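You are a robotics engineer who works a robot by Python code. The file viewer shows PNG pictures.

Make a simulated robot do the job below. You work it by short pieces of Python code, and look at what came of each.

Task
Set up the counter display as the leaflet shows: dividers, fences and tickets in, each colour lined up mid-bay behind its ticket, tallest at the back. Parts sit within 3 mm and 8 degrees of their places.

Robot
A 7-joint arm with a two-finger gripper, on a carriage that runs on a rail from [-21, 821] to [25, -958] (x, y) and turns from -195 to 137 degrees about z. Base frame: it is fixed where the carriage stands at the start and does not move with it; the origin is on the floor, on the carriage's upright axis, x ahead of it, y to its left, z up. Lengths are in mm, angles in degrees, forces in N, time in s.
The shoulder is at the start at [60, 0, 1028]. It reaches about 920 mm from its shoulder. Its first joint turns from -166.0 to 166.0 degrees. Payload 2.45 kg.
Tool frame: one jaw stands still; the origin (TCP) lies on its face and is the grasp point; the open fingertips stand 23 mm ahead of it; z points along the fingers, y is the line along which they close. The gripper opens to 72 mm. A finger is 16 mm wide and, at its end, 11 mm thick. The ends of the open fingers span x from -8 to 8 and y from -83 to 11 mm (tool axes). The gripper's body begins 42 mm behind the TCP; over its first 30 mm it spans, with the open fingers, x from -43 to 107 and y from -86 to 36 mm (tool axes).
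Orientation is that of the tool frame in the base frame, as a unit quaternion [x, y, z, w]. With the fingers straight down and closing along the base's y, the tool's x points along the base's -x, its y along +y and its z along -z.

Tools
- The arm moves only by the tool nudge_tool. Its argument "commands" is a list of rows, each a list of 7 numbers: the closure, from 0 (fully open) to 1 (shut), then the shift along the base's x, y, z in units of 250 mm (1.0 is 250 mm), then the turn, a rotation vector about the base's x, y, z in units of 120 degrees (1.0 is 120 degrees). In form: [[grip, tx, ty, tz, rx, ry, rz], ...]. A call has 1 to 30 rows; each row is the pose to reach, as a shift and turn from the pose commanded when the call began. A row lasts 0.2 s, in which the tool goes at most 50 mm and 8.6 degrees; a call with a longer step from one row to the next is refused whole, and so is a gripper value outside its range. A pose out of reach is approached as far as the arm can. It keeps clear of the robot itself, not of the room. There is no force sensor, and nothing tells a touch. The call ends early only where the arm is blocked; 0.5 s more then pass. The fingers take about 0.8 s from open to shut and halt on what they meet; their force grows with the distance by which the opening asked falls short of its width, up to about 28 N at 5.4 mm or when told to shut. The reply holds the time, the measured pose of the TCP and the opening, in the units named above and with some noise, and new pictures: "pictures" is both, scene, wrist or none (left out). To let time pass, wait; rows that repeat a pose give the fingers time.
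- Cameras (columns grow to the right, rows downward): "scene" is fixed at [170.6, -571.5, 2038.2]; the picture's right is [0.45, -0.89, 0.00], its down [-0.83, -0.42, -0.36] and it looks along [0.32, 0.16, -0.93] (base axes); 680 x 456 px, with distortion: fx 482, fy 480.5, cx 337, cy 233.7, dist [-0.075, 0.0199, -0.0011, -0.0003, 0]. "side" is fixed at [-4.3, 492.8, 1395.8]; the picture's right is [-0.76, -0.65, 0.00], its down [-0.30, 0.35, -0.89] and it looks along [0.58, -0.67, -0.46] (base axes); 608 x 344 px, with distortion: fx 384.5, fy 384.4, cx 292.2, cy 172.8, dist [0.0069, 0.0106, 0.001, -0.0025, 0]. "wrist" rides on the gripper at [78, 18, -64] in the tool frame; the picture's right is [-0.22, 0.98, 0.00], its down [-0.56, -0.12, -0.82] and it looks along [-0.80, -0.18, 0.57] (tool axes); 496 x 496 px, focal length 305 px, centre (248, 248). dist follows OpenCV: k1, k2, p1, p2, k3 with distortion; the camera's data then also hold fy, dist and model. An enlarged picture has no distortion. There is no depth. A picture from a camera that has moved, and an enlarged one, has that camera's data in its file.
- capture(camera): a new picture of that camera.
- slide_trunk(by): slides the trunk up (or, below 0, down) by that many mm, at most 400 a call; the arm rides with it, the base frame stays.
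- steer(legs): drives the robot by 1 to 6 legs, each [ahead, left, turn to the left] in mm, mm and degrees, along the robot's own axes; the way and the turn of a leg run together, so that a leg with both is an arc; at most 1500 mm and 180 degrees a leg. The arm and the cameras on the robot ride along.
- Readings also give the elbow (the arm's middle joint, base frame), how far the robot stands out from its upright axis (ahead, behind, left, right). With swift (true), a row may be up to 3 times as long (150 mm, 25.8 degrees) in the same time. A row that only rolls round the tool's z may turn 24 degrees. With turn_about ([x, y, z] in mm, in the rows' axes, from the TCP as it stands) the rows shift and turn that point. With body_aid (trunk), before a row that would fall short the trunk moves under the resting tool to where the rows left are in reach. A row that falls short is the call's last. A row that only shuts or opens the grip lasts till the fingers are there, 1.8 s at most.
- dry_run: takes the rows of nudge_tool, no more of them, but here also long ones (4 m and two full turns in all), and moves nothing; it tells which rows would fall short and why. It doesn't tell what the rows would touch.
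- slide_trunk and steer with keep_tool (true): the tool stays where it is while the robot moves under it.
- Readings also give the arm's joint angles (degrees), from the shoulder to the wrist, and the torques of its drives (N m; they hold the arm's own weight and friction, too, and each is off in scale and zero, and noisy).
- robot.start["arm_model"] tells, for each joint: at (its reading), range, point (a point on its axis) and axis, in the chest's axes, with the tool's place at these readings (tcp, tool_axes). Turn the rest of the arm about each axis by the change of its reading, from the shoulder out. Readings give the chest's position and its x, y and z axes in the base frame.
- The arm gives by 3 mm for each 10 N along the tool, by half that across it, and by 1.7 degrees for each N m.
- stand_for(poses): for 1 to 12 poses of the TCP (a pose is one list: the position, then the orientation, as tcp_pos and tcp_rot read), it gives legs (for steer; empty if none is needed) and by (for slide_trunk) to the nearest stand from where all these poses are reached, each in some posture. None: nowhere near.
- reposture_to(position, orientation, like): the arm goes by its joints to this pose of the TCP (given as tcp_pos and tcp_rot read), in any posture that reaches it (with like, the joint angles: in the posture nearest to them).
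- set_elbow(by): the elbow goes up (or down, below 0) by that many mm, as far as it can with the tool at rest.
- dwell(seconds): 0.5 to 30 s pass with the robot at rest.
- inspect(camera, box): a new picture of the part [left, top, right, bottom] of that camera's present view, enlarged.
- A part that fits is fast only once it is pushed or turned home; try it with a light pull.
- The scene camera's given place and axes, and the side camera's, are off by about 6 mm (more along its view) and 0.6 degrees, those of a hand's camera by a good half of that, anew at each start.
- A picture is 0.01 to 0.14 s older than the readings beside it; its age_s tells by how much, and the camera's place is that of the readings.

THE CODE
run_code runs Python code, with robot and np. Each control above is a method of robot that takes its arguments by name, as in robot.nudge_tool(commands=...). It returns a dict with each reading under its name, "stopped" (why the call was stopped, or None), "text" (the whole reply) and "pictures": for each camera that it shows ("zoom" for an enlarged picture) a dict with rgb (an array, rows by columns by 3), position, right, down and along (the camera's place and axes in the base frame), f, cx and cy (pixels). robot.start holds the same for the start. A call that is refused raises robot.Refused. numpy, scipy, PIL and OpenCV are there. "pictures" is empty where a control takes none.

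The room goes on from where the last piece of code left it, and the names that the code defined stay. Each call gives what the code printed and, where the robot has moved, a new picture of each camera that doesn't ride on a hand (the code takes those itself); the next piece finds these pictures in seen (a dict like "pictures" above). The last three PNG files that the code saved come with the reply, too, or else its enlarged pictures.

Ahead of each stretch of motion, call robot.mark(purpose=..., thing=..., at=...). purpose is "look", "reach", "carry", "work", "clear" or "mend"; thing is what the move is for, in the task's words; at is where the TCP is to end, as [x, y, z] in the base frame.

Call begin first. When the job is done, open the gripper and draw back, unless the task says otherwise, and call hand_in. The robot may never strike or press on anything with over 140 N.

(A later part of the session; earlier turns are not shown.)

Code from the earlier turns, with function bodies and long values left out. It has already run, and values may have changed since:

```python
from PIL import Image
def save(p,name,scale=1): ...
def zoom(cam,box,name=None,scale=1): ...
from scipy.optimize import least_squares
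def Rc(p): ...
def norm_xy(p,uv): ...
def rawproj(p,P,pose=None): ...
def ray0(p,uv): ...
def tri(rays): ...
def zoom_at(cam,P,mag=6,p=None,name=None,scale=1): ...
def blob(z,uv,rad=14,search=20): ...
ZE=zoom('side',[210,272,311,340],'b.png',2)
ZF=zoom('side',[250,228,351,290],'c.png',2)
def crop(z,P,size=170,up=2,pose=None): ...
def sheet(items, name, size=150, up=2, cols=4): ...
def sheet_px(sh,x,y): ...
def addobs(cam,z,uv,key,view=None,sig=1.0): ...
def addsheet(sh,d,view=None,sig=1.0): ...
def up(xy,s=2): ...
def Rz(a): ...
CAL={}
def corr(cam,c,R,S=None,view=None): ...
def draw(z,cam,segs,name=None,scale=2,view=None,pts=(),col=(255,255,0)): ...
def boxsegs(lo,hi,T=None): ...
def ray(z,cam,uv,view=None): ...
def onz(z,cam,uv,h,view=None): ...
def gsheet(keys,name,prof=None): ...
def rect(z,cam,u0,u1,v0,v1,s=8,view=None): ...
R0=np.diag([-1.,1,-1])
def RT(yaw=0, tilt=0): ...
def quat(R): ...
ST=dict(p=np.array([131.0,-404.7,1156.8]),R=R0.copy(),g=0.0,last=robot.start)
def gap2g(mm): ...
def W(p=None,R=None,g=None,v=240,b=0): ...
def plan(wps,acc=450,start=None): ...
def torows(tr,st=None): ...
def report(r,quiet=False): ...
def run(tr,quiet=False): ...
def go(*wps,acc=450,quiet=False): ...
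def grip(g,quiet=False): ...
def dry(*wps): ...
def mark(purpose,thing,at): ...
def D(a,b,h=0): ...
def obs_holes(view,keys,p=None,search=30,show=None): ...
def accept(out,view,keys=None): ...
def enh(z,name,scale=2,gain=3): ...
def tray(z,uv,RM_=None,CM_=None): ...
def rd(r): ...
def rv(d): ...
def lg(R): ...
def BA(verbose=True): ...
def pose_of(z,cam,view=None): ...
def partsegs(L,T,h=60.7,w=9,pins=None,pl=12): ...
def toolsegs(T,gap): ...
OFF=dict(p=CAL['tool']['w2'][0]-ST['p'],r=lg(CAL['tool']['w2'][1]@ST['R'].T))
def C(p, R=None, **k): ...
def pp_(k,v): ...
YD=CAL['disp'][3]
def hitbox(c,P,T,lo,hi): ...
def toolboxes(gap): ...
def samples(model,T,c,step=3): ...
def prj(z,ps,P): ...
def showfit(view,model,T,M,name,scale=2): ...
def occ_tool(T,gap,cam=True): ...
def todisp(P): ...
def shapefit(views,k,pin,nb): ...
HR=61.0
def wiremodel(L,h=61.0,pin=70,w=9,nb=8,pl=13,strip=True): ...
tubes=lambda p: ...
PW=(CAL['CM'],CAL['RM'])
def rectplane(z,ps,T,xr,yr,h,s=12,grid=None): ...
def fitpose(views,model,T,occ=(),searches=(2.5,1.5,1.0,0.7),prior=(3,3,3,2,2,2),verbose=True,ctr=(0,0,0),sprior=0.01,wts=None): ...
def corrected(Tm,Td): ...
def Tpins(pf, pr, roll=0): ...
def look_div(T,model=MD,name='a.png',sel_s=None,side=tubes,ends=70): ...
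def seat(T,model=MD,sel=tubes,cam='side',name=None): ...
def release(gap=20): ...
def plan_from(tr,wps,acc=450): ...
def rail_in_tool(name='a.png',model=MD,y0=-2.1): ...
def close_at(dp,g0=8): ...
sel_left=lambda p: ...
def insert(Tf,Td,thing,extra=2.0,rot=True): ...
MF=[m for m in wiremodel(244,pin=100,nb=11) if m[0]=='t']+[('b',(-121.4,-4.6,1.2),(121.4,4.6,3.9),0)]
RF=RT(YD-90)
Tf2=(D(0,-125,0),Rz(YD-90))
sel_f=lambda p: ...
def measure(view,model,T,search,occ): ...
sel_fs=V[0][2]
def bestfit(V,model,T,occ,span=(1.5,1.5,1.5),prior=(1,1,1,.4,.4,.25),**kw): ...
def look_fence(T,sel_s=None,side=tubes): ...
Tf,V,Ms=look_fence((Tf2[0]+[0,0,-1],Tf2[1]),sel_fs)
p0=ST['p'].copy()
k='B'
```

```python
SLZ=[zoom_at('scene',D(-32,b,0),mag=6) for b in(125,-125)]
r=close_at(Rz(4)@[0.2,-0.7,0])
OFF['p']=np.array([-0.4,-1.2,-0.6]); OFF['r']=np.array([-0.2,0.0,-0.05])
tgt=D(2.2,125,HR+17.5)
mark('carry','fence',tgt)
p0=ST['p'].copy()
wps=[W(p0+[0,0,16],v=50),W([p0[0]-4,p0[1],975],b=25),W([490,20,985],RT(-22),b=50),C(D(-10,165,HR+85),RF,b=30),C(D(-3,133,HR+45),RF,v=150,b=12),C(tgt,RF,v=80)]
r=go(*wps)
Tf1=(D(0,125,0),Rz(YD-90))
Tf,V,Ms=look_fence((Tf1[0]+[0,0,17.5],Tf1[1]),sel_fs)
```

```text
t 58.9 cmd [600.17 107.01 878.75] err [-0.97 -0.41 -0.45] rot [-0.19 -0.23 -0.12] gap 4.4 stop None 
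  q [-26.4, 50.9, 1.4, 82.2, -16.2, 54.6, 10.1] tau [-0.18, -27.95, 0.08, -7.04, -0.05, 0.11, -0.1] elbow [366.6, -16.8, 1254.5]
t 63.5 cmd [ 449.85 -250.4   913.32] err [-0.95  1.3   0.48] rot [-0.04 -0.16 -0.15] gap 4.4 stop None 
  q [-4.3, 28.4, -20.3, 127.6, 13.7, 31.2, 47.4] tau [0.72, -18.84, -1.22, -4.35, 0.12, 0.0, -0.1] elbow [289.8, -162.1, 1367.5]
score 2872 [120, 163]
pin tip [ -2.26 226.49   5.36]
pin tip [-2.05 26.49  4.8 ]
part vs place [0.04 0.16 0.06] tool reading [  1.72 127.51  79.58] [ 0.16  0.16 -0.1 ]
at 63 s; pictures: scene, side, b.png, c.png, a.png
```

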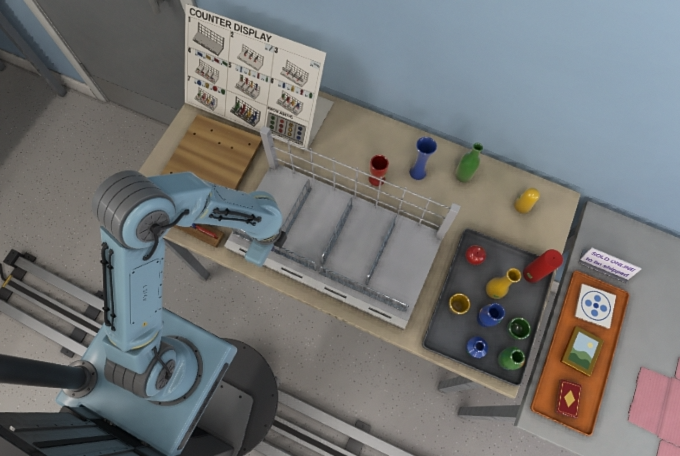

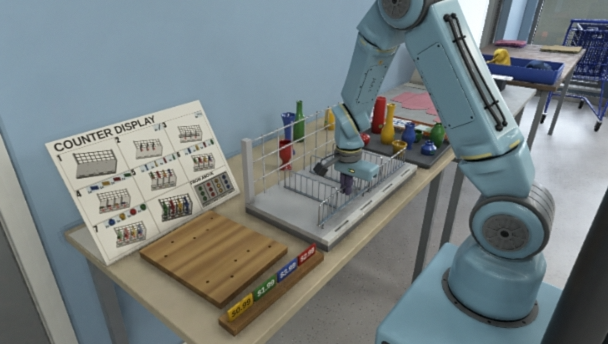

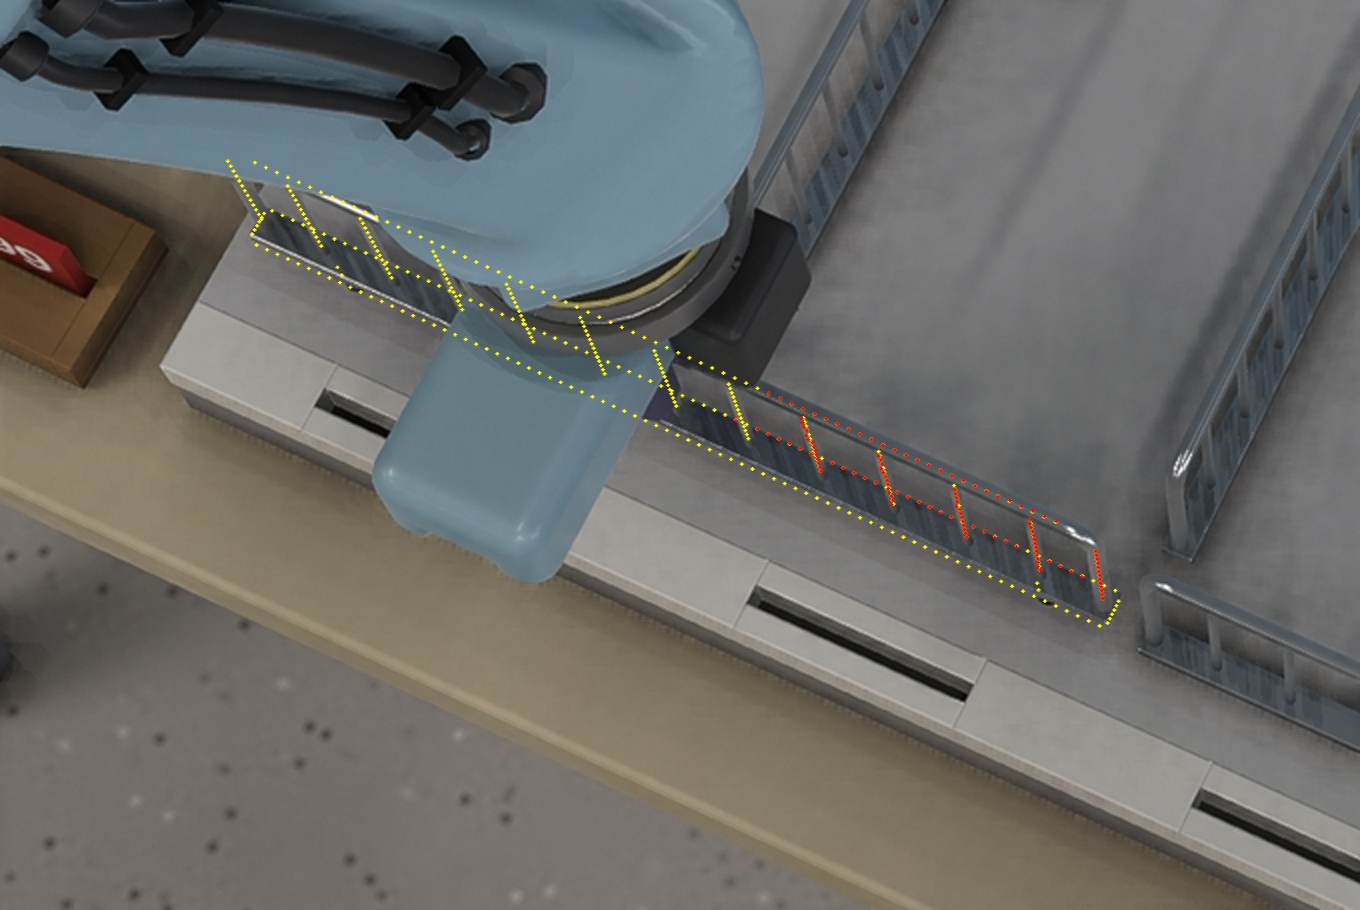

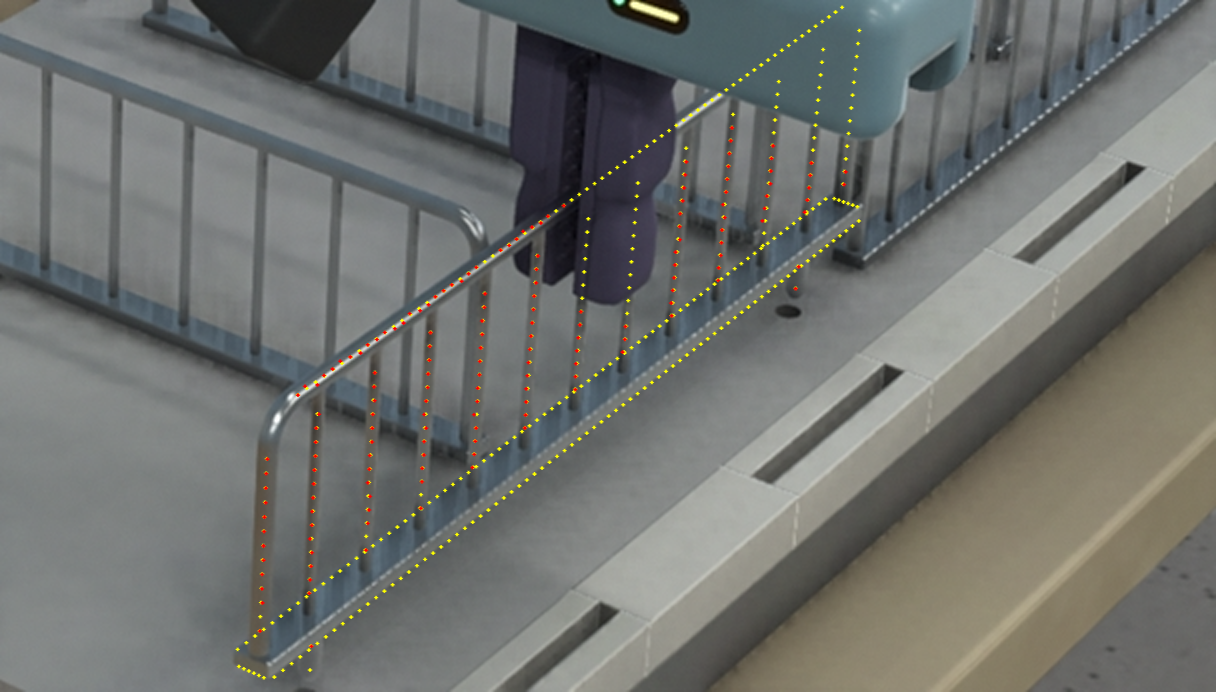

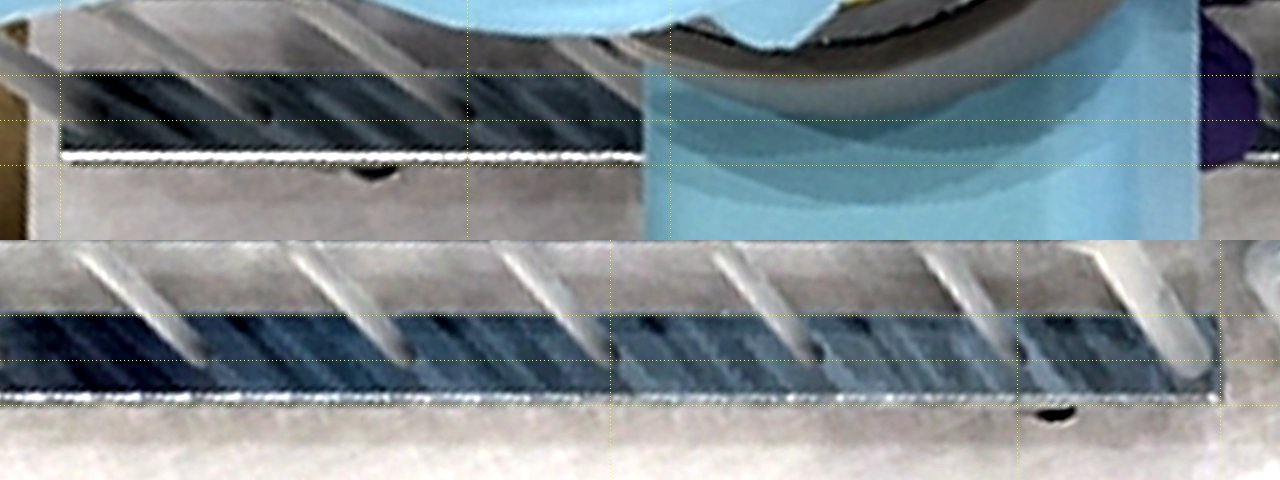

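```python
r=insert((Tf[0]+Rz(YD)@[0.1,0,0],Tf[1]),Tf1,'fence',rot=False)
zd_=zoom_at('side',Tf1[0]+[0,0,20],mag=5); draw(zd_,'side',partsegs(244,(Tf1[0],Tf1[1]),h=60),'c.png');
```

```text
t 64.7 cmd [ 451.95 -251.83  892.35] err [-0.35  0.63  2.75] rot [-0.12 -0.08 -0.15] gap 4.4 stop None 
  q [-2.8, 31.1, -18.5, 127.4, 16.2, 28.4, 46.6] tau [0.25, -16.7, -1.26, -4.13, 0.25, -0.37, -0.1] elbow [304.4, -171.0, 1357.0]
at 65 s; pictures: scene, side, c.png
```

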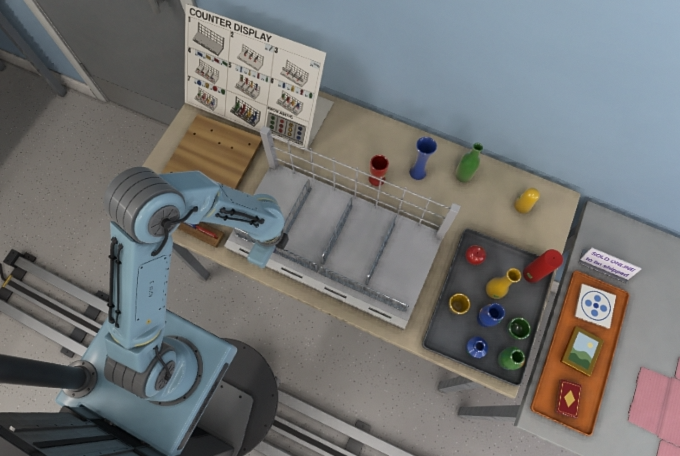

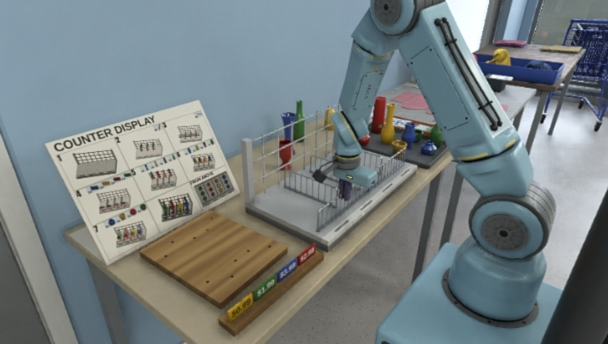

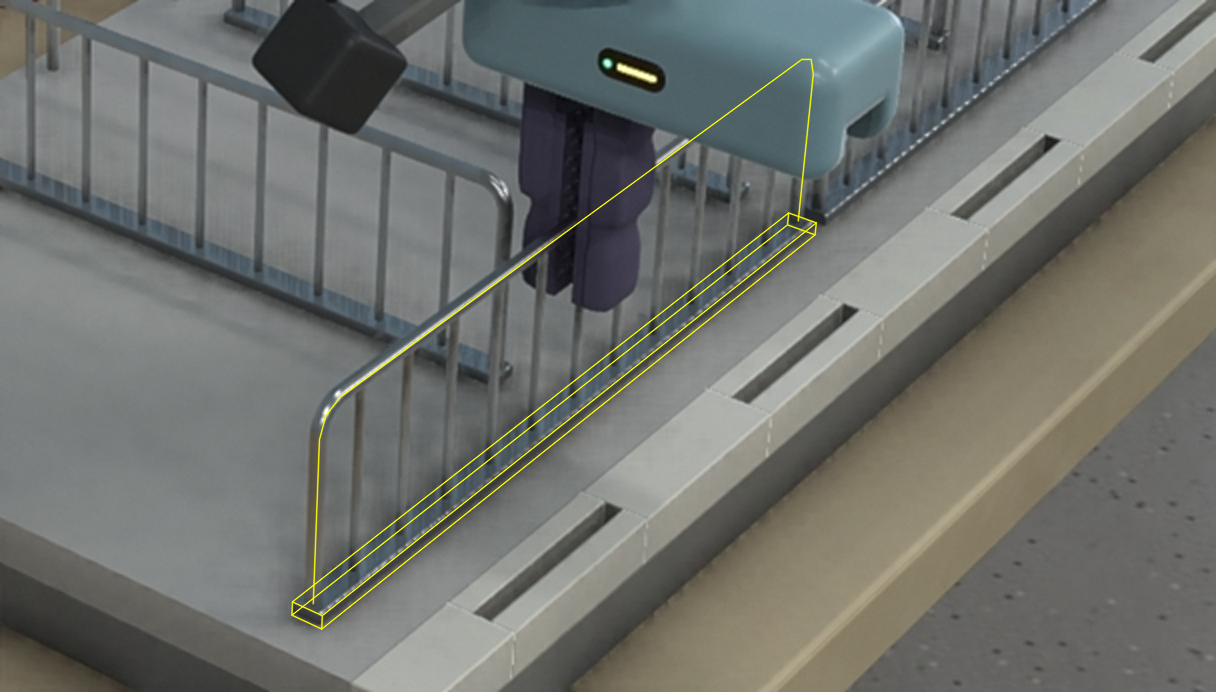

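```python
import os,glob
fs=sorted(glob.glob('*zoom*')); print(len(fs),fs[:14])
for f in fs[:12]:
    if f.endswith('png'): print(f,Image.open(f).size,str(Image.open(f).info)[:330])
Tdisp=(D(0,0,0),Rz(YD-90))   # x along -b, y along +a
ps=pose_of(None,'scene')
ims=[rectplane(SLZ[i],ps,(D(-32,b,0),Rz(YD-90)),(-42,42),(-13,13),0,s=15,grid=([-32,32],[-3,3])) for i,b in[(0,187.5),(0,62.5),(1,-62.5),(1,-187.5)]]
Image.fromarray(np.vstack(ims)).save('a.png')
```

```text
0 []
at 65 s; pictures: a.png
```

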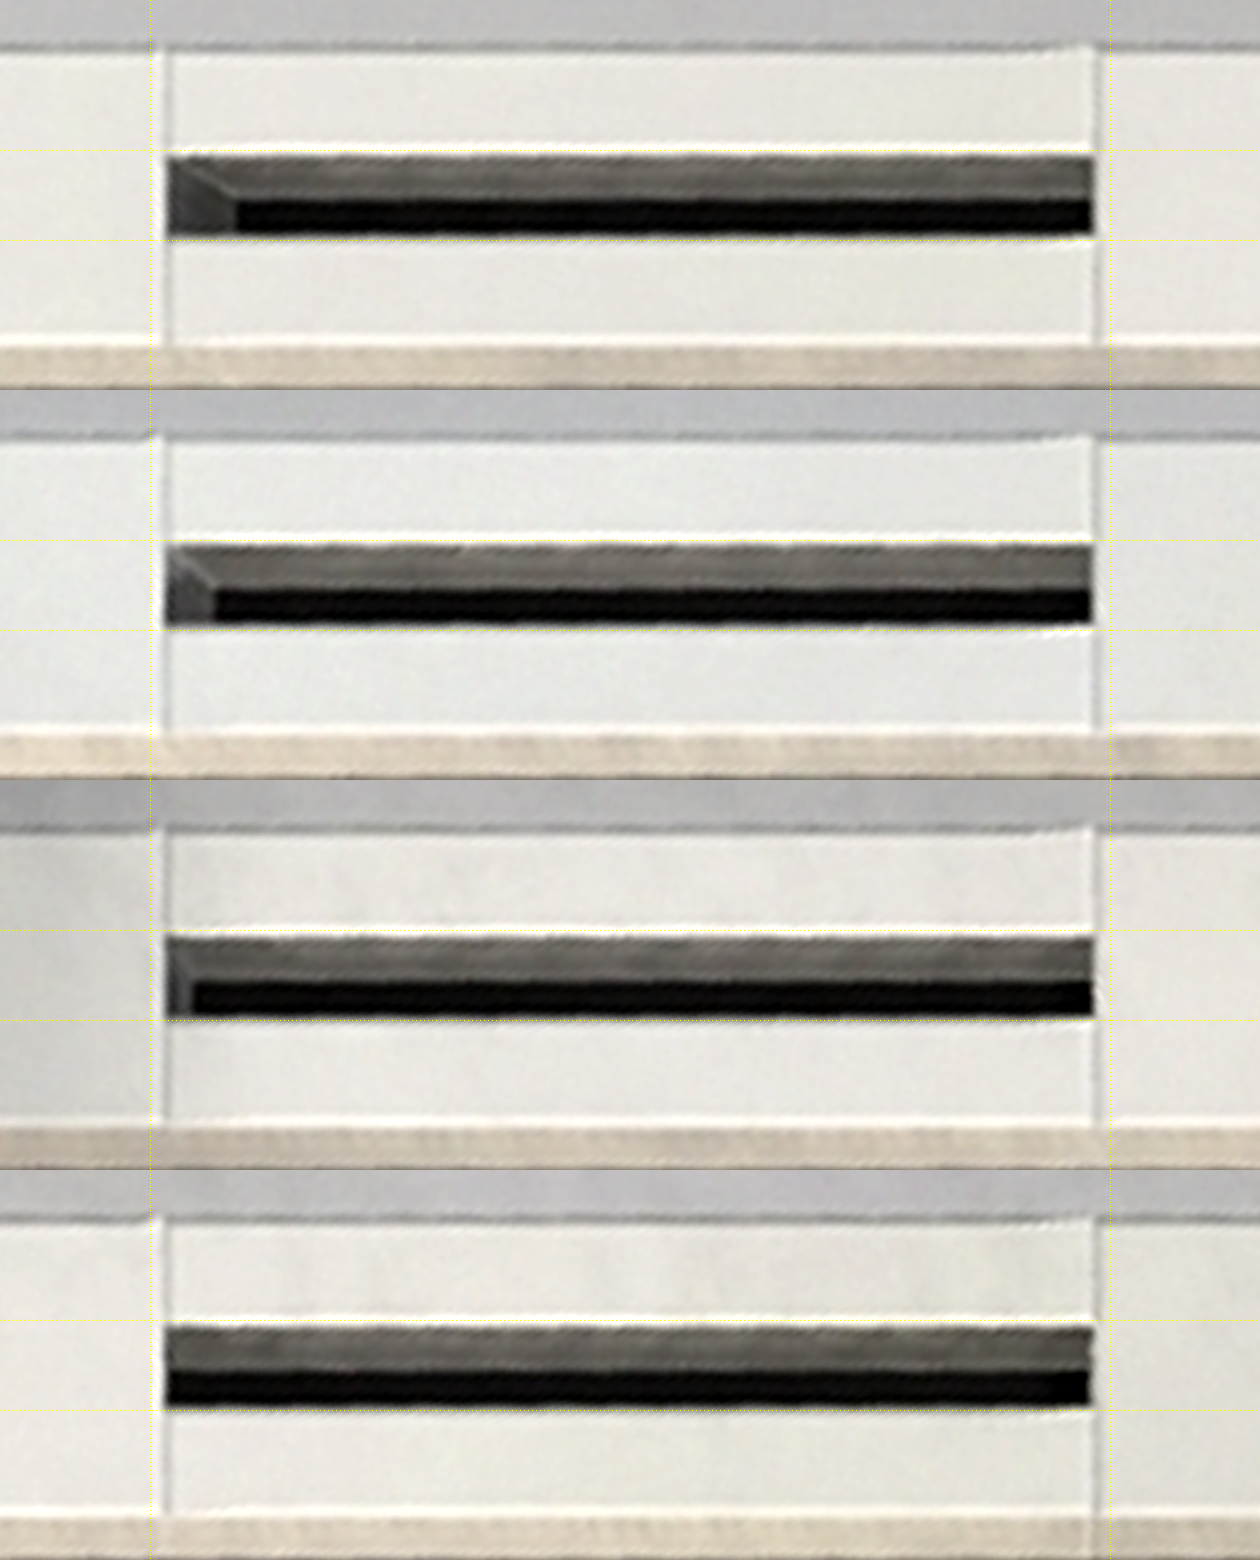

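```python
zt=zoom('scene',[125,180,235,255])
tk={'yellow':([(110,180),(118,168),(315,260),(306,274)],ZE,[(283,406),(271,396),(508,212),(521,220)]),
'green':([(333,287),(340,274),(541,368),(532,383)],ZE,[(552,198),(539,188),(749,27),(761,35)]),
'blue':([(558,396),(566,383),(770,479),(762,494)],ZF,[(358,502),(346,493),(553,334),(565,342)]),
'red':([(789,507),(796,494),(1003,592),(996,607)],ZF,[(589,322),(577,313),(761,170),(773,177)])}
TK={}
for k,(a,z_,b) in tk.items():
    Ps=[tri([ray(zt,'scene',up(u,1.8)),ray(z_,'side',up(v))]) for u,v in zip(a,b)]; P=np.array([p[0] for p in Ps])
    d=(P[2]+P[3]-P[0]-P[1])/2; th=(P[1]+P[2]-P[0]-P[3])/2
    print(k,P.mean(0),'len',np.linalg.norm(d).round(2),'yaw',np.degrees(np.arctan2(d[1],d[0])).round(2),'thick',th,'err',np.round([p[1][0] for p in Ps],2)); TK[k]=P.mean(0)
print('holder top',tri([ray(zt,'scene',up((80,270),1.8)),ray(ZE,'side',up((342,595)))]),tri([ray(zt,'scene',up((177,133),1.8)),ray(ZE,'side',up((178,472)))]),tri([ray(zt,'scene',up((1007,721),1.8)),ray(ZF,'side',up((869,298)))]))
print('ticket foot',tri([ray(zt,'scene',up((147,222),1.8)),ray(ZE,'side',up((294,517)))]))
```

```text
yellow [414.   150.79 842.05] len 59.85 yaw -89.51 thick [ 3.75  0.01 -0.06] err [0.47 0.31 0.09 0.26]
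green [414.31  82.94 841.84] len 59.73 yaw -89.47 thick [3.78 0.02 0.24] err [0.12 0.   0.46 0.03]
blue [414.69  15.09 842.03] len 60.16 yaw -89.65 thick [ 3.64 -0.08  0.25] err [0.34 0.03 0.46 0.08]
red [415.13 -52.83 841.93] len 60.07 yaw -89.56 thick [3.51 0.05 0.44] err [0.2  0.02 0.27 0.22]
holder top (array([391.52, 188.41, 816.29]), [0.597542010732058, 0.5975420107321839]) (array([435.75, 189.1 , 815.49]), [0.16793547786238067, 0.16793547786234642]) (array([393.8 , -90.88, 815.7 ]), [0.04639278800892259, 0.04639278800906655])
ticket foot (array([411.36, 181.76, 815.21]), [0.05810179197327788, 0.058101791973164965])
at 65 s; pictures: 280_zoom.png
```

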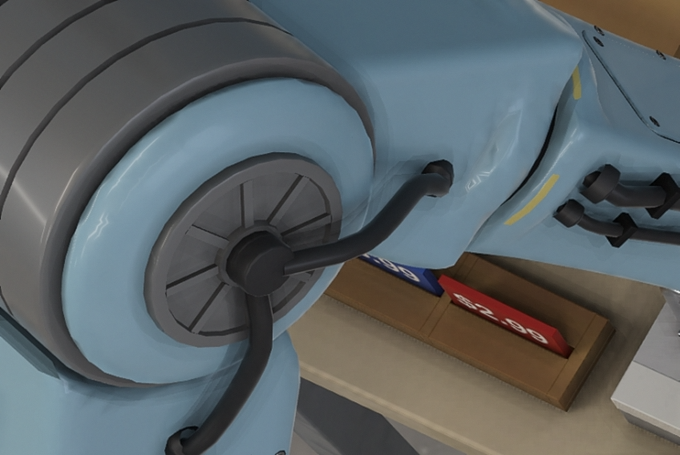

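```python
mark('clear','fence',ST['p']+[2,0,50])
r=grip(gap2g(18),quiet=True)
OFF['p']=np.array([-0.4,-0.3,-0.2]); OFF['r']=np.array([-0.05,-0.1,-0.1])
YT=0.35; RK=RT(YT-90)
def tkp(k,dy,dz): return np.r_[TK[k][:2],842.0]+Rz(YT)@[dy,0,8+dz]
p0=ST['p'].copy(); k='red'
mark('reach','red ticket',tkp(k,2,0))
r=go(W(p0+[1.8,0,10],v=60,b=4),W(p0+[1.8,0,52],b=20),C(tkp(k,12,85)+[0,-35,0],RK,b=30),C(tkp(k,5,35),v=160,b=10),C(tkp(k,4.5,3),g=gap2g(16),v=100,b=2),C(tkp(k,2.8,0),g=gap2g(12),v=30))
TH=40.
MT=[('B',(-30,-2,0),(30,2,TH),0)]
def ticket_in_tool(T0=None,name='a.png',zmin=16):
    w=zoom('wrist',[110,20,370,280]); w['half']=0.5
    Vw=[(w,PW,lambda p:p[:,2]>zmin)]
    T0=T0 or (np.array([0,-2.5,8+TH]),R0.copy())
    Tw,Mw=bestfit(Vw,MT,T0,occ_tool((np.zeros(3),np.eye(3)),ST['last']['finger_gap'],False),prior=(1,1,.7,.5,.2,.2),span=(1,1,.5),ctr=(0,0,TH-8)); showfit(Vw[0],MT,Tw,Mw[0],name)
    print('ticket top centre in tool',Tw[0]+Tw[1]@[0,0,TH],'rot',lg(R0.T@Tw[1])); return Tw
Tw=ticket_in_tool()
zoom_at('side',ST['p'],name='c.png',scale=1.6);
```

```text
t 68.0 cmd [418.33 -52.52 850.2 ] err [-0.63 -1.68 -0.8 ] rot [0.11 0.22 0.12] gap 12.3 stop None 
  q [-28.1, 35.5, -12.7, 132.4, 26.3, 17.4, 73.0] tau [0.63, -19.61, -0.84, -2.73, 0.1, 0.19, -0.17] elbow [303.6, -49.9, 1334.8]
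score 612 [43]
ticket top centre in tool [ 0.9  -4.95  8.52] rot [7.4  0.01 0.  ]
at 68 s; pictures: scene, side, a.png, c.png
```

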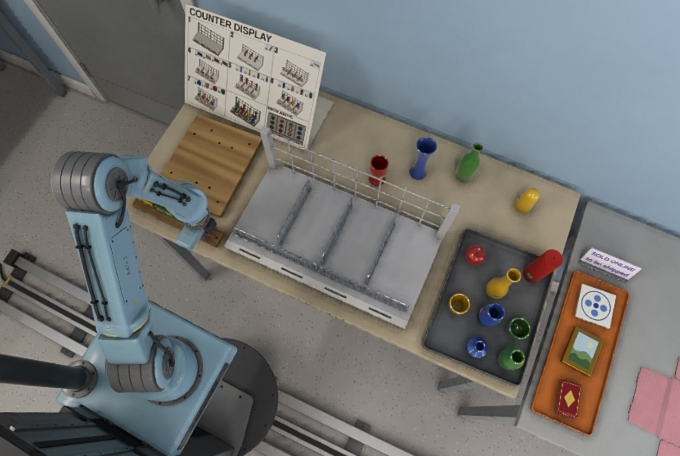

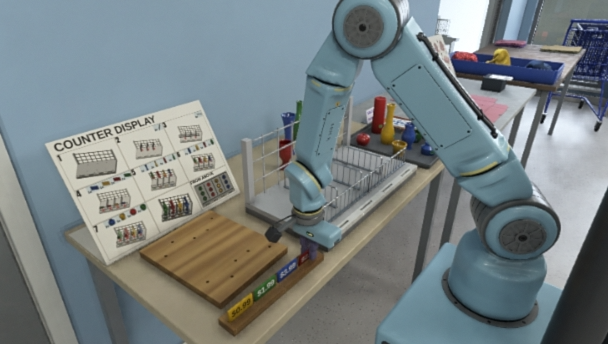

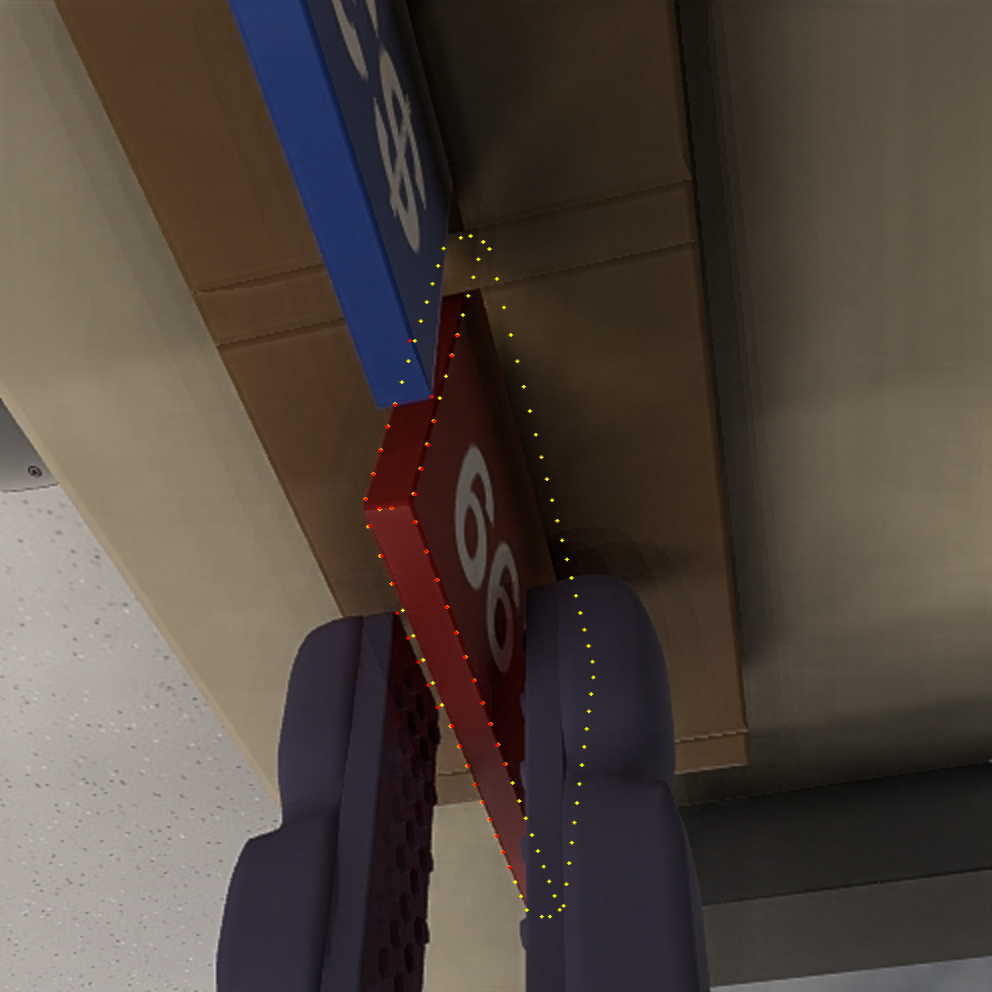

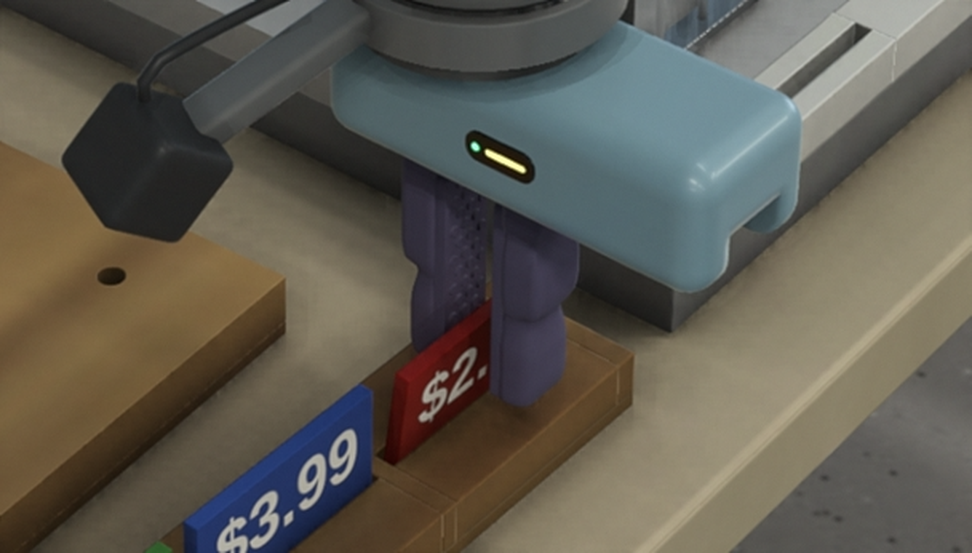

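```python
wz=zoom('wrist',[110,20,370,280])
def wtool(z,uv,zt=None,x=None):
    c,d=tray(z,uv,CAL['RM'],CAL['CM']); return c+d*((zt-c[2])/d[2] if zt is not None else (x-c[0])/d[0])
for uv in [(481,290),(694,242),(219,348),(748,763),(452,183)]: print(wtool(wz,up(uv),zt=34))
print('blue top corners',wtool(wz,up((376,407)),zt=8),wtool(wz,up((433,398)),zt=8))
print('predicted blue by reading',(np.r_[TK['blue'][:2],842]-rd(ST['last'])[0])@rd(ST['last'])[1])
```

```text
[32.81  2.62 34.  ]
[32.84 21.34 34.  ]
[ 32.87 -22.22  34.  ]
[-36.94  21.13  34.  ]
[41.95  2.55 34.  ]
blue top corners [39.71 -2.66  8.  ] [39.49  1.5   8.  ]
predicted blue by reading [69.3  -2.28  7.61]
at 68 s; pictures: 286_zoom.png
```

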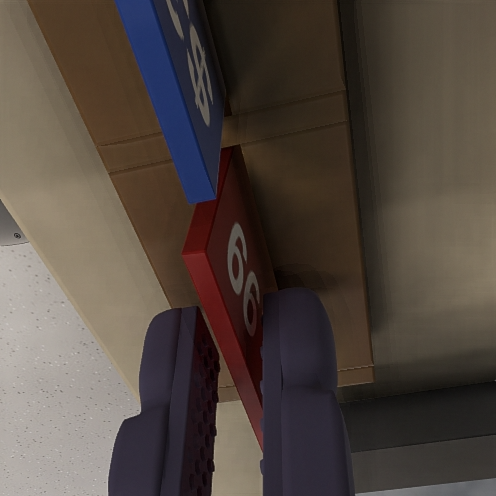

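```python
r=close_at(np.array([1.5,1.5,0]),g0=9)
def ticket_in_tool(T0=None,name='a.png',zmin=16,prior=(1,1,.7,.5,.2,.2)):
    w=zoom('wrist',[110,20,370,280]); w['half']=0.5
    Vw=[(w,PW,lambda p:p[:,2]>zmin)]
    T0=T0 or (np.array([0,-2.0,8+TH]),R0.copy())
    Tw,Mw=bestfit(Vw,MT,T0,occ_tool((np.zeros(3),np.eye(3)),ST['last']['finger_gap'],False),prior=prior,span=(1,1,.5),ctr=(0,0,TH-8)); showfit(Vw[0],MT,Tw,Mw[0],name)
    print('ticket top centre in tool',Tw[0]+Tw[1]@[0,0,TH],'rot',lg(R0.T@Tw[1])); return Tw
Tw=ticket_in_tool()
```

```text
t 68.9 cmd [419.83 -51.02 850.2 ] err [ 0.47 -0.98  0.4 ] rot [0.11 0.22 0.12] gap 3.7 stop None 
  q [-28.6, 35.5, -13.1, 131.9, 26.0, 18.1, 73.3] tau [0.91, -19.43, -0.82, -3.04, 0.27, 0.03, -0.1] elbow [301.1, -49.4, 1335.3]
score 476 [35]
ticket top centre in tool [-0.76 -1.17  8.59] rot [-0.05 -0.01 -0.02]
at 69 s; pictures: scene, side, a.png
```

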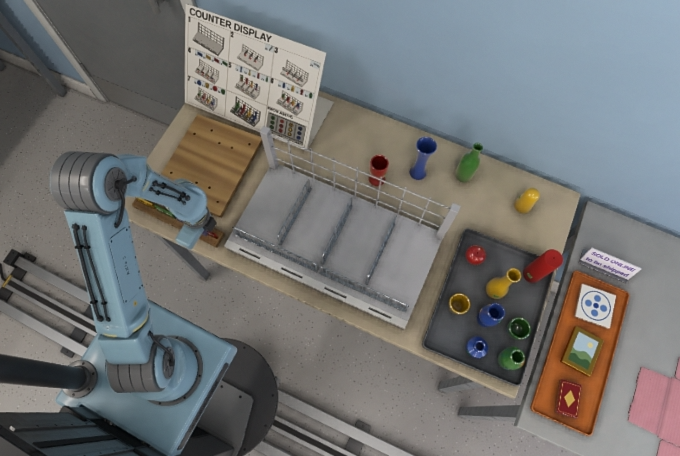

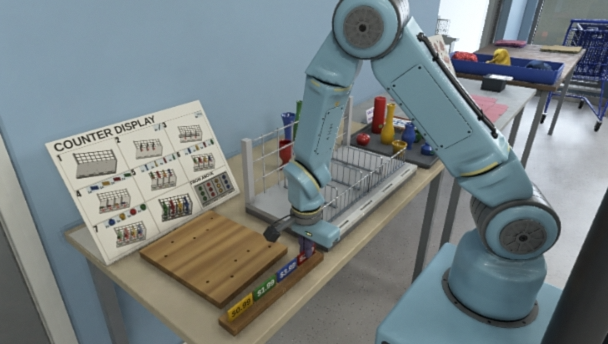

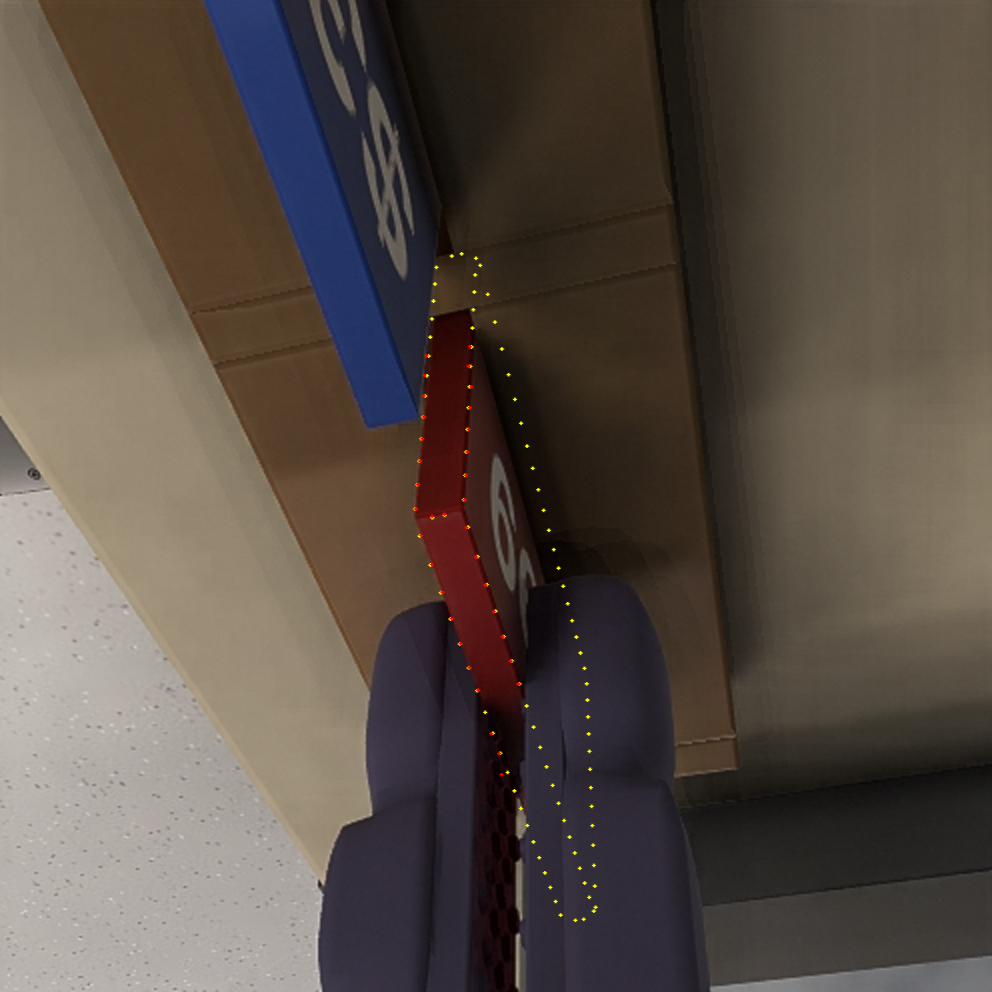

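```python
SL={'green':187.5,'red':62.5,'yellow':-62.5,'blue':-187.5}
OFF['p']=np.array([-1.5,-0.6,0.0]); OFF['r']=np.array([0.0,0.05,0.0])
def carry_ticket(k,zt=905,h=4):
    tgt=D(-32+1.9,SL[k],48.5+h); mark('carry',k+' ticket',tgt); p0=ST['p'].copy()
    return go(W(p0+[0,0,16],v=50),W([p0[0],p0[1],zt],b=18),C(D(-35,SL[k]+4,zt-834),RF,b=16),C(tgt,RF,v=70))
r=carry_ticket('red',zt=915)
def look_ticket(k,h,TH_=None):
    T=(D(-32,SL[k],h),Rz(YD-90))
    zs_=zoom_at('scene',T[0]+[0,0,15]); zd_=zoom_at('side',T[0]+[0,0,15])
    w=zoom('wrist',[130,0,350,220]); w['half']=0.5
    return T,zs_,zd_,w
T,zs_,zd_,w=look_ticket('red',4)
def cropsave(z,cam,P,name,size=260,upx=4):
    im,m=crop(z,P,size,upx,pose_of(z,cam)); Image.fromarray(im).save(name); return m
m1=cropsave(zs_,'scene',T[0]+[0,0,15],'b.png');m2=cropsave(zd_,'side',T[0]+[0,0,15],'c.png');save(w,'a.png',2)
```

```text
t 71.9 cmd [ 420.36 -314.35  886.72] err [-0.56 -0.15 -0.62] rot [-0.08 -0.03  0.06] gap 3.7 stop None 
  q [10.0, 31.1, -15.2, 129.7, 15.3, 25.0, 38.6] tau [0.33, -19.02, -0.98, -3.95, 0.12, 0.16, -0.08] elbow [301.5, -220.3, 1356.6]
at 72 s; pictures: scene, side, b.png, c.png, a.png
```

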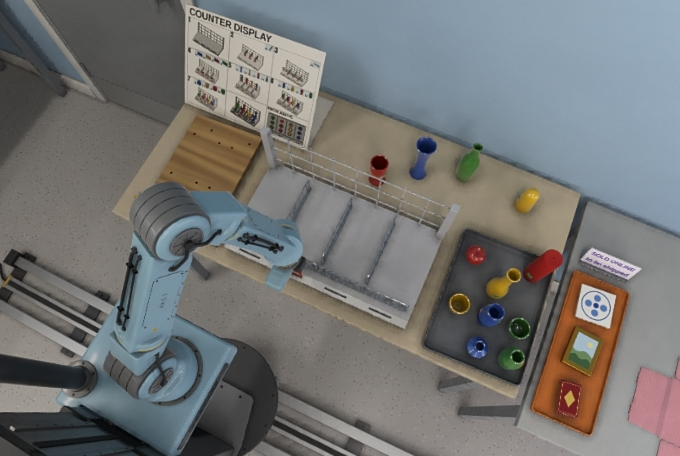

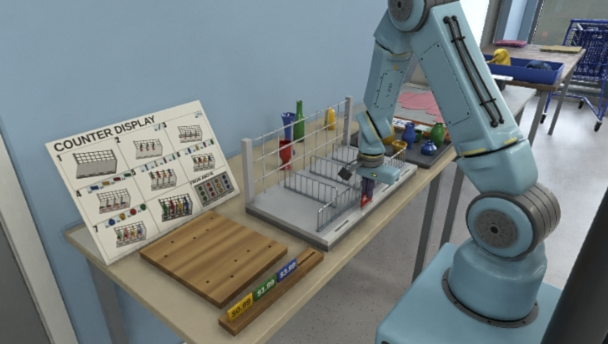

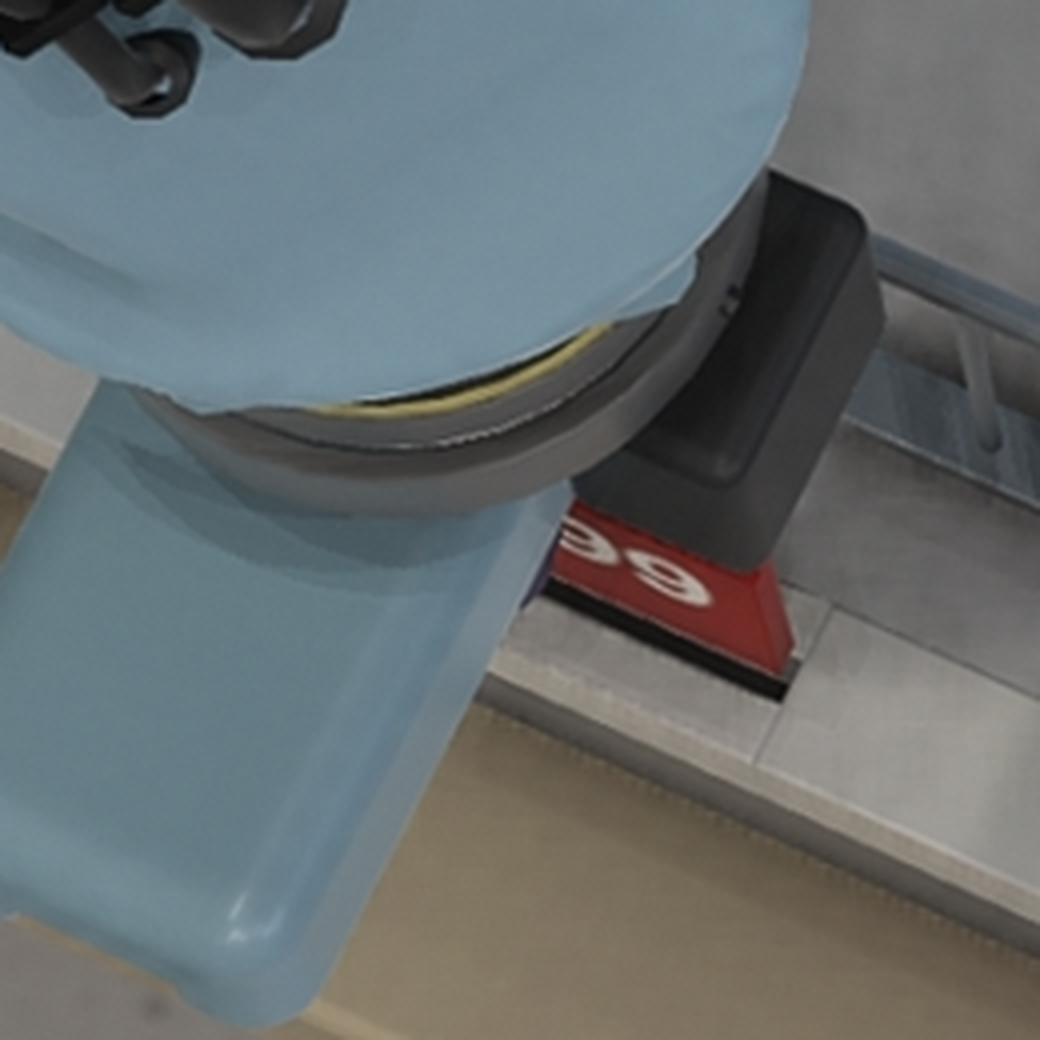

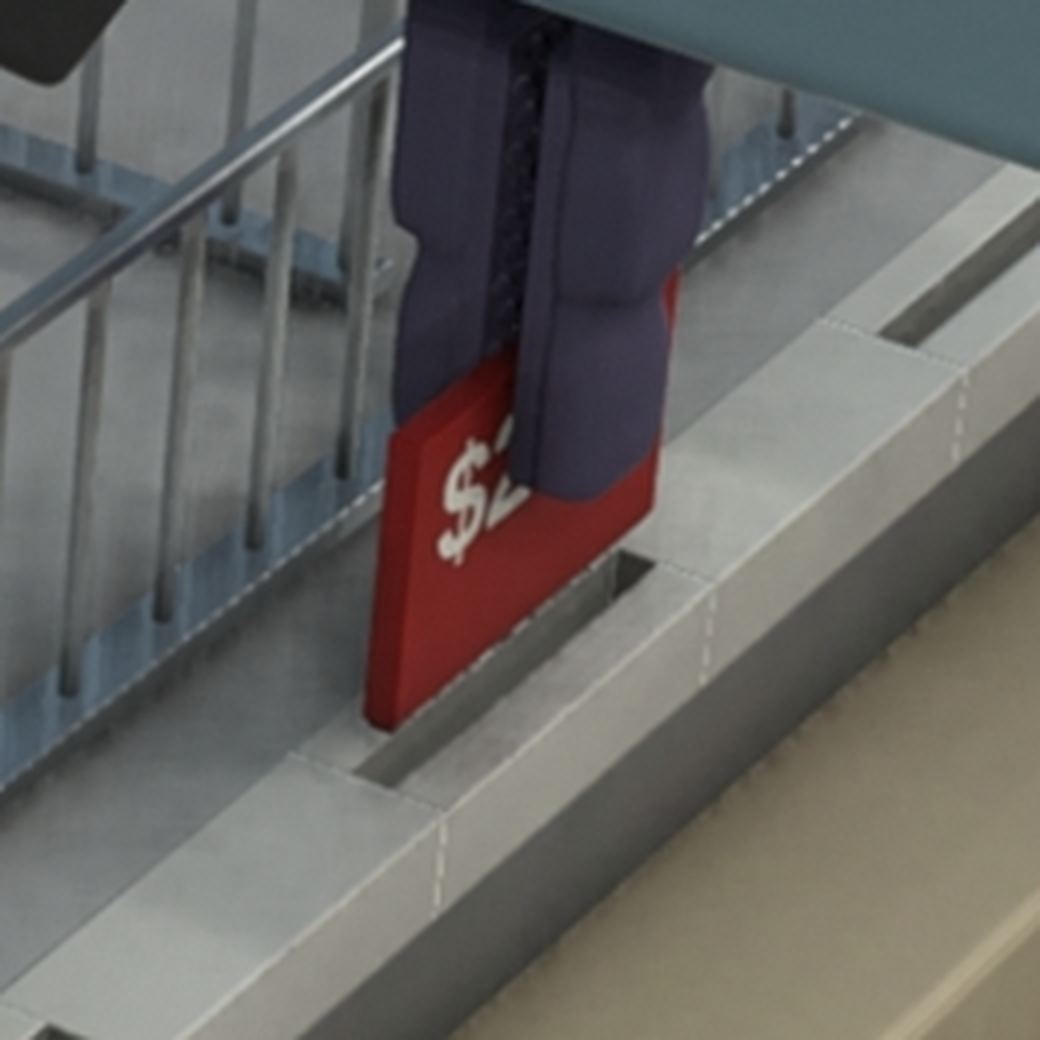

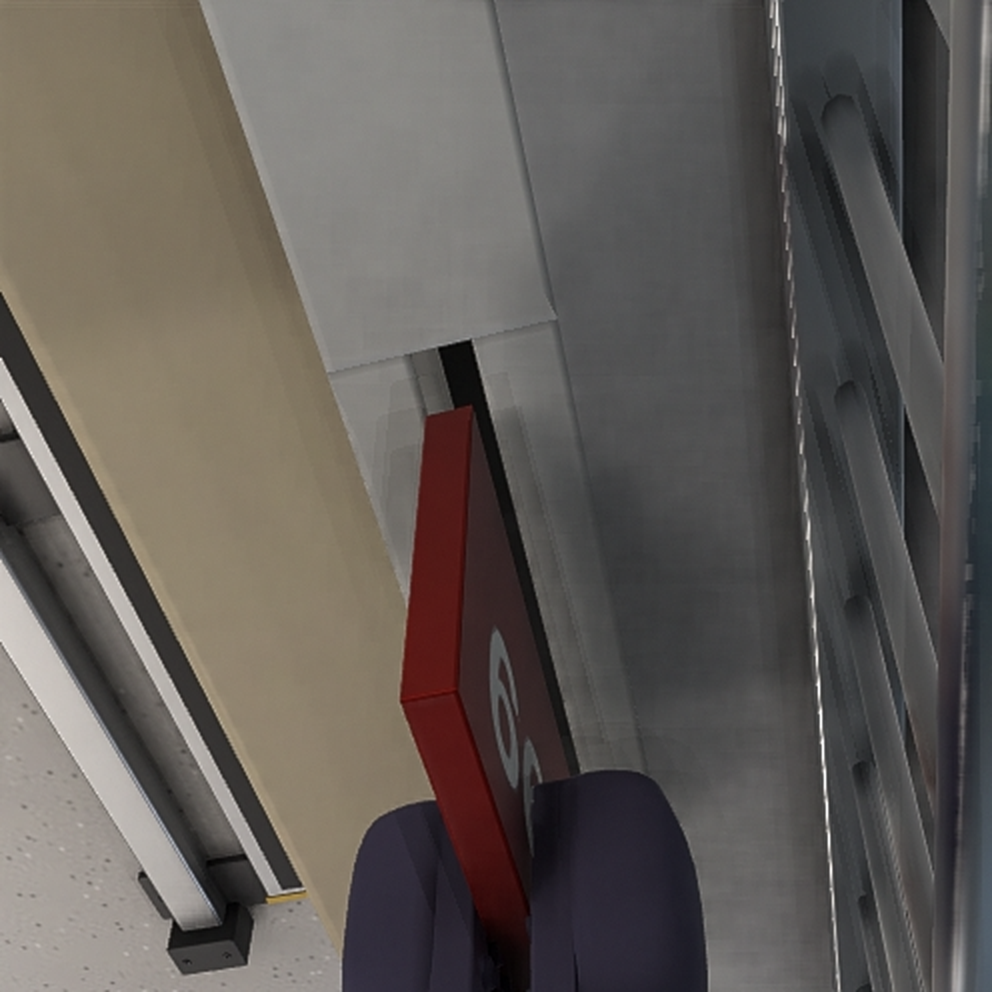

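```python
def uncrop(m,xy): return np.array([m[0]+(xy[0]+.5)/m[2]-.5,m[1]+(xy[1]+.5)/m[2]-.5])
def pointfit(k,h,tobs,dobs,th=None):
    # tobs: (z,cam,uv,(sx,sy,top)); dobs: (z,uv,(a,b)) seen by the wrist
    T0=(D(-32.05,SL[k],h),Rz(YD-90)); Tt=rd(ST['last'])
    def un(x): return (T0[0]+T0[1]@x[:3],T0[1]@rv(x[3:6])),(Tt[0]+x[6:9],rv(x[9:12])@Tt[1]),(th or 38)+x[12]
    def res(x):
        T,Tl,H_=un(x); pw=pose_of(None,'wrist',Tl); r=[]
        for z,cam,uv,(sx,sy,top) in tobs:
            ps=pw if cam=='wrist' else pose_of(z,cam); u,dep=prj(z,ps,(T[0]+T[1]@[sx*29.95,sy*1.95,top*H_])[None]); r+=list((u[0]-uv)*dep[0]/z['f']/(0.1 if cam=='wrist' else 0.2))
        for z,uv,(a,b) in dobs:
            u,dep=prj(z,pw,D(a,SL[k]+b,0)[None]); r+=list((u[0]-uv)*dep[0]/z['f']/0.1)
        return np.r_[r,x[6:9]/1.5,x[9:12]/0.12,lg(R0.T@Tl[1].T@T[1])/[.2,.5,.2],x[12]/(0.1 if th else 3)]
    so=least_squares(res,np.zeros(13),loss='soft_l1'); T,Tl,H_=un(so.x); sd=np.sqrt(np.diag(np.linalg.inv(so.jac.T@so.jac)))
    print('bottom centre',todisp(T[0]),'rot',so.x[3:6],'H',round(H_,2),'sd',sd[:3],'\ntool-read',so.x[6:9],'top in tool',(T[0]+T[1]@[0,0,H_]-Tl[0])@Tl[1],'maxres',abs(res(so.x)).max().round(1))
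    return T,H_
tobs=[(zd_,'side',uncrop(m2,xy),c) for xy,c in[((388,434),(-1,1,1)),((414,445),(-1,-1,1)),((363,716),(-1,1,0)),((393,731),(-1,-1,0)),((655,510),(1,-1,0))]]
tobs+=[(zs_,'scene',uncrop(m1,xy),c) for xy,c in[((783,679),(1,-1,0)),((795,645),(1,1,0))]]
tobs+=[(w,'wrist',up(xy),c) for xy,c in[((428,416),(-1,-1,0)),((473,405),(-1,1,0)),((401,702),(-1,-1,1)),((455,692),(-1,1,1))]]
dobs=[(w,up(xy),c) for xy,c in[((406,354),(-34.85,30.95)),((472,339),(-29.25,30.95)),((330,373),(-42,30.95)),((556,319),(-22,30.95))]]
Tk,TH=pointfit('red',4,tobs,dobs)
for xy in[(357,772),(396,787),(620,549),(657,564)]: print(todisp(onz(zd_,'side',uncrop(m2,xy),D(0,0,0)[2])))
```

```text
bottom centre [-31.48  61.4    6.6 ] rot [ 0.06 -0.32 -0.01] H 36.88 sd [0.12 0.08 0.17] 
tool-read [-1.22 -0.54  0.51] top in tool [-0.79 -1.13  8.9 ] maxres 3.5
[-30.17  92.61   0.  ]
[-35.11  92.56   0.  ]
[-29.77  31.7    0.  ]
[-34.73  31.96   0.  ]
at 72 s; pictures: none, as the robot has not moved
```

```python
TH=37.; MT=[('B',(-30,-2,0),(30,2,TH),0)]
k='red'
p=ST['p']+Rz(YD)@(np.array([-32.05,SL[k],1.8])-todisp(Tk[0]))
mark('carry','red ticket',p); r=go(W(p,v=20))
def wrist_slot(name='a.png'):
    w=zoom('wrist',[190,45,280,135]); w['half']=0.5; save(w,name,2); return w
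w=wrist_slot(); zd_=zoom_at('side',D(-32,SL[k],15)); m2=cropsave(zd_,'side',D(-32,SL[k],15),'c.png',200,4)
```

```text
t 72.6 cmd [ 419.76 -313.27  881.92] err [-1.76  0.17  0.48] rot [-0.    0.05  0.22] gap 3.7 stop None 
  q [10.3, 31.4, -14.7, 130.2, 16.0, 24.0, 38.6] tau [0.71, -17.89, -0.72, -3.97, 0.17, -0.04, -0.05] elbow [302.1, -219.2, 1355.5]
at 73 s; pictures: scene, side, a.png, c.png
```

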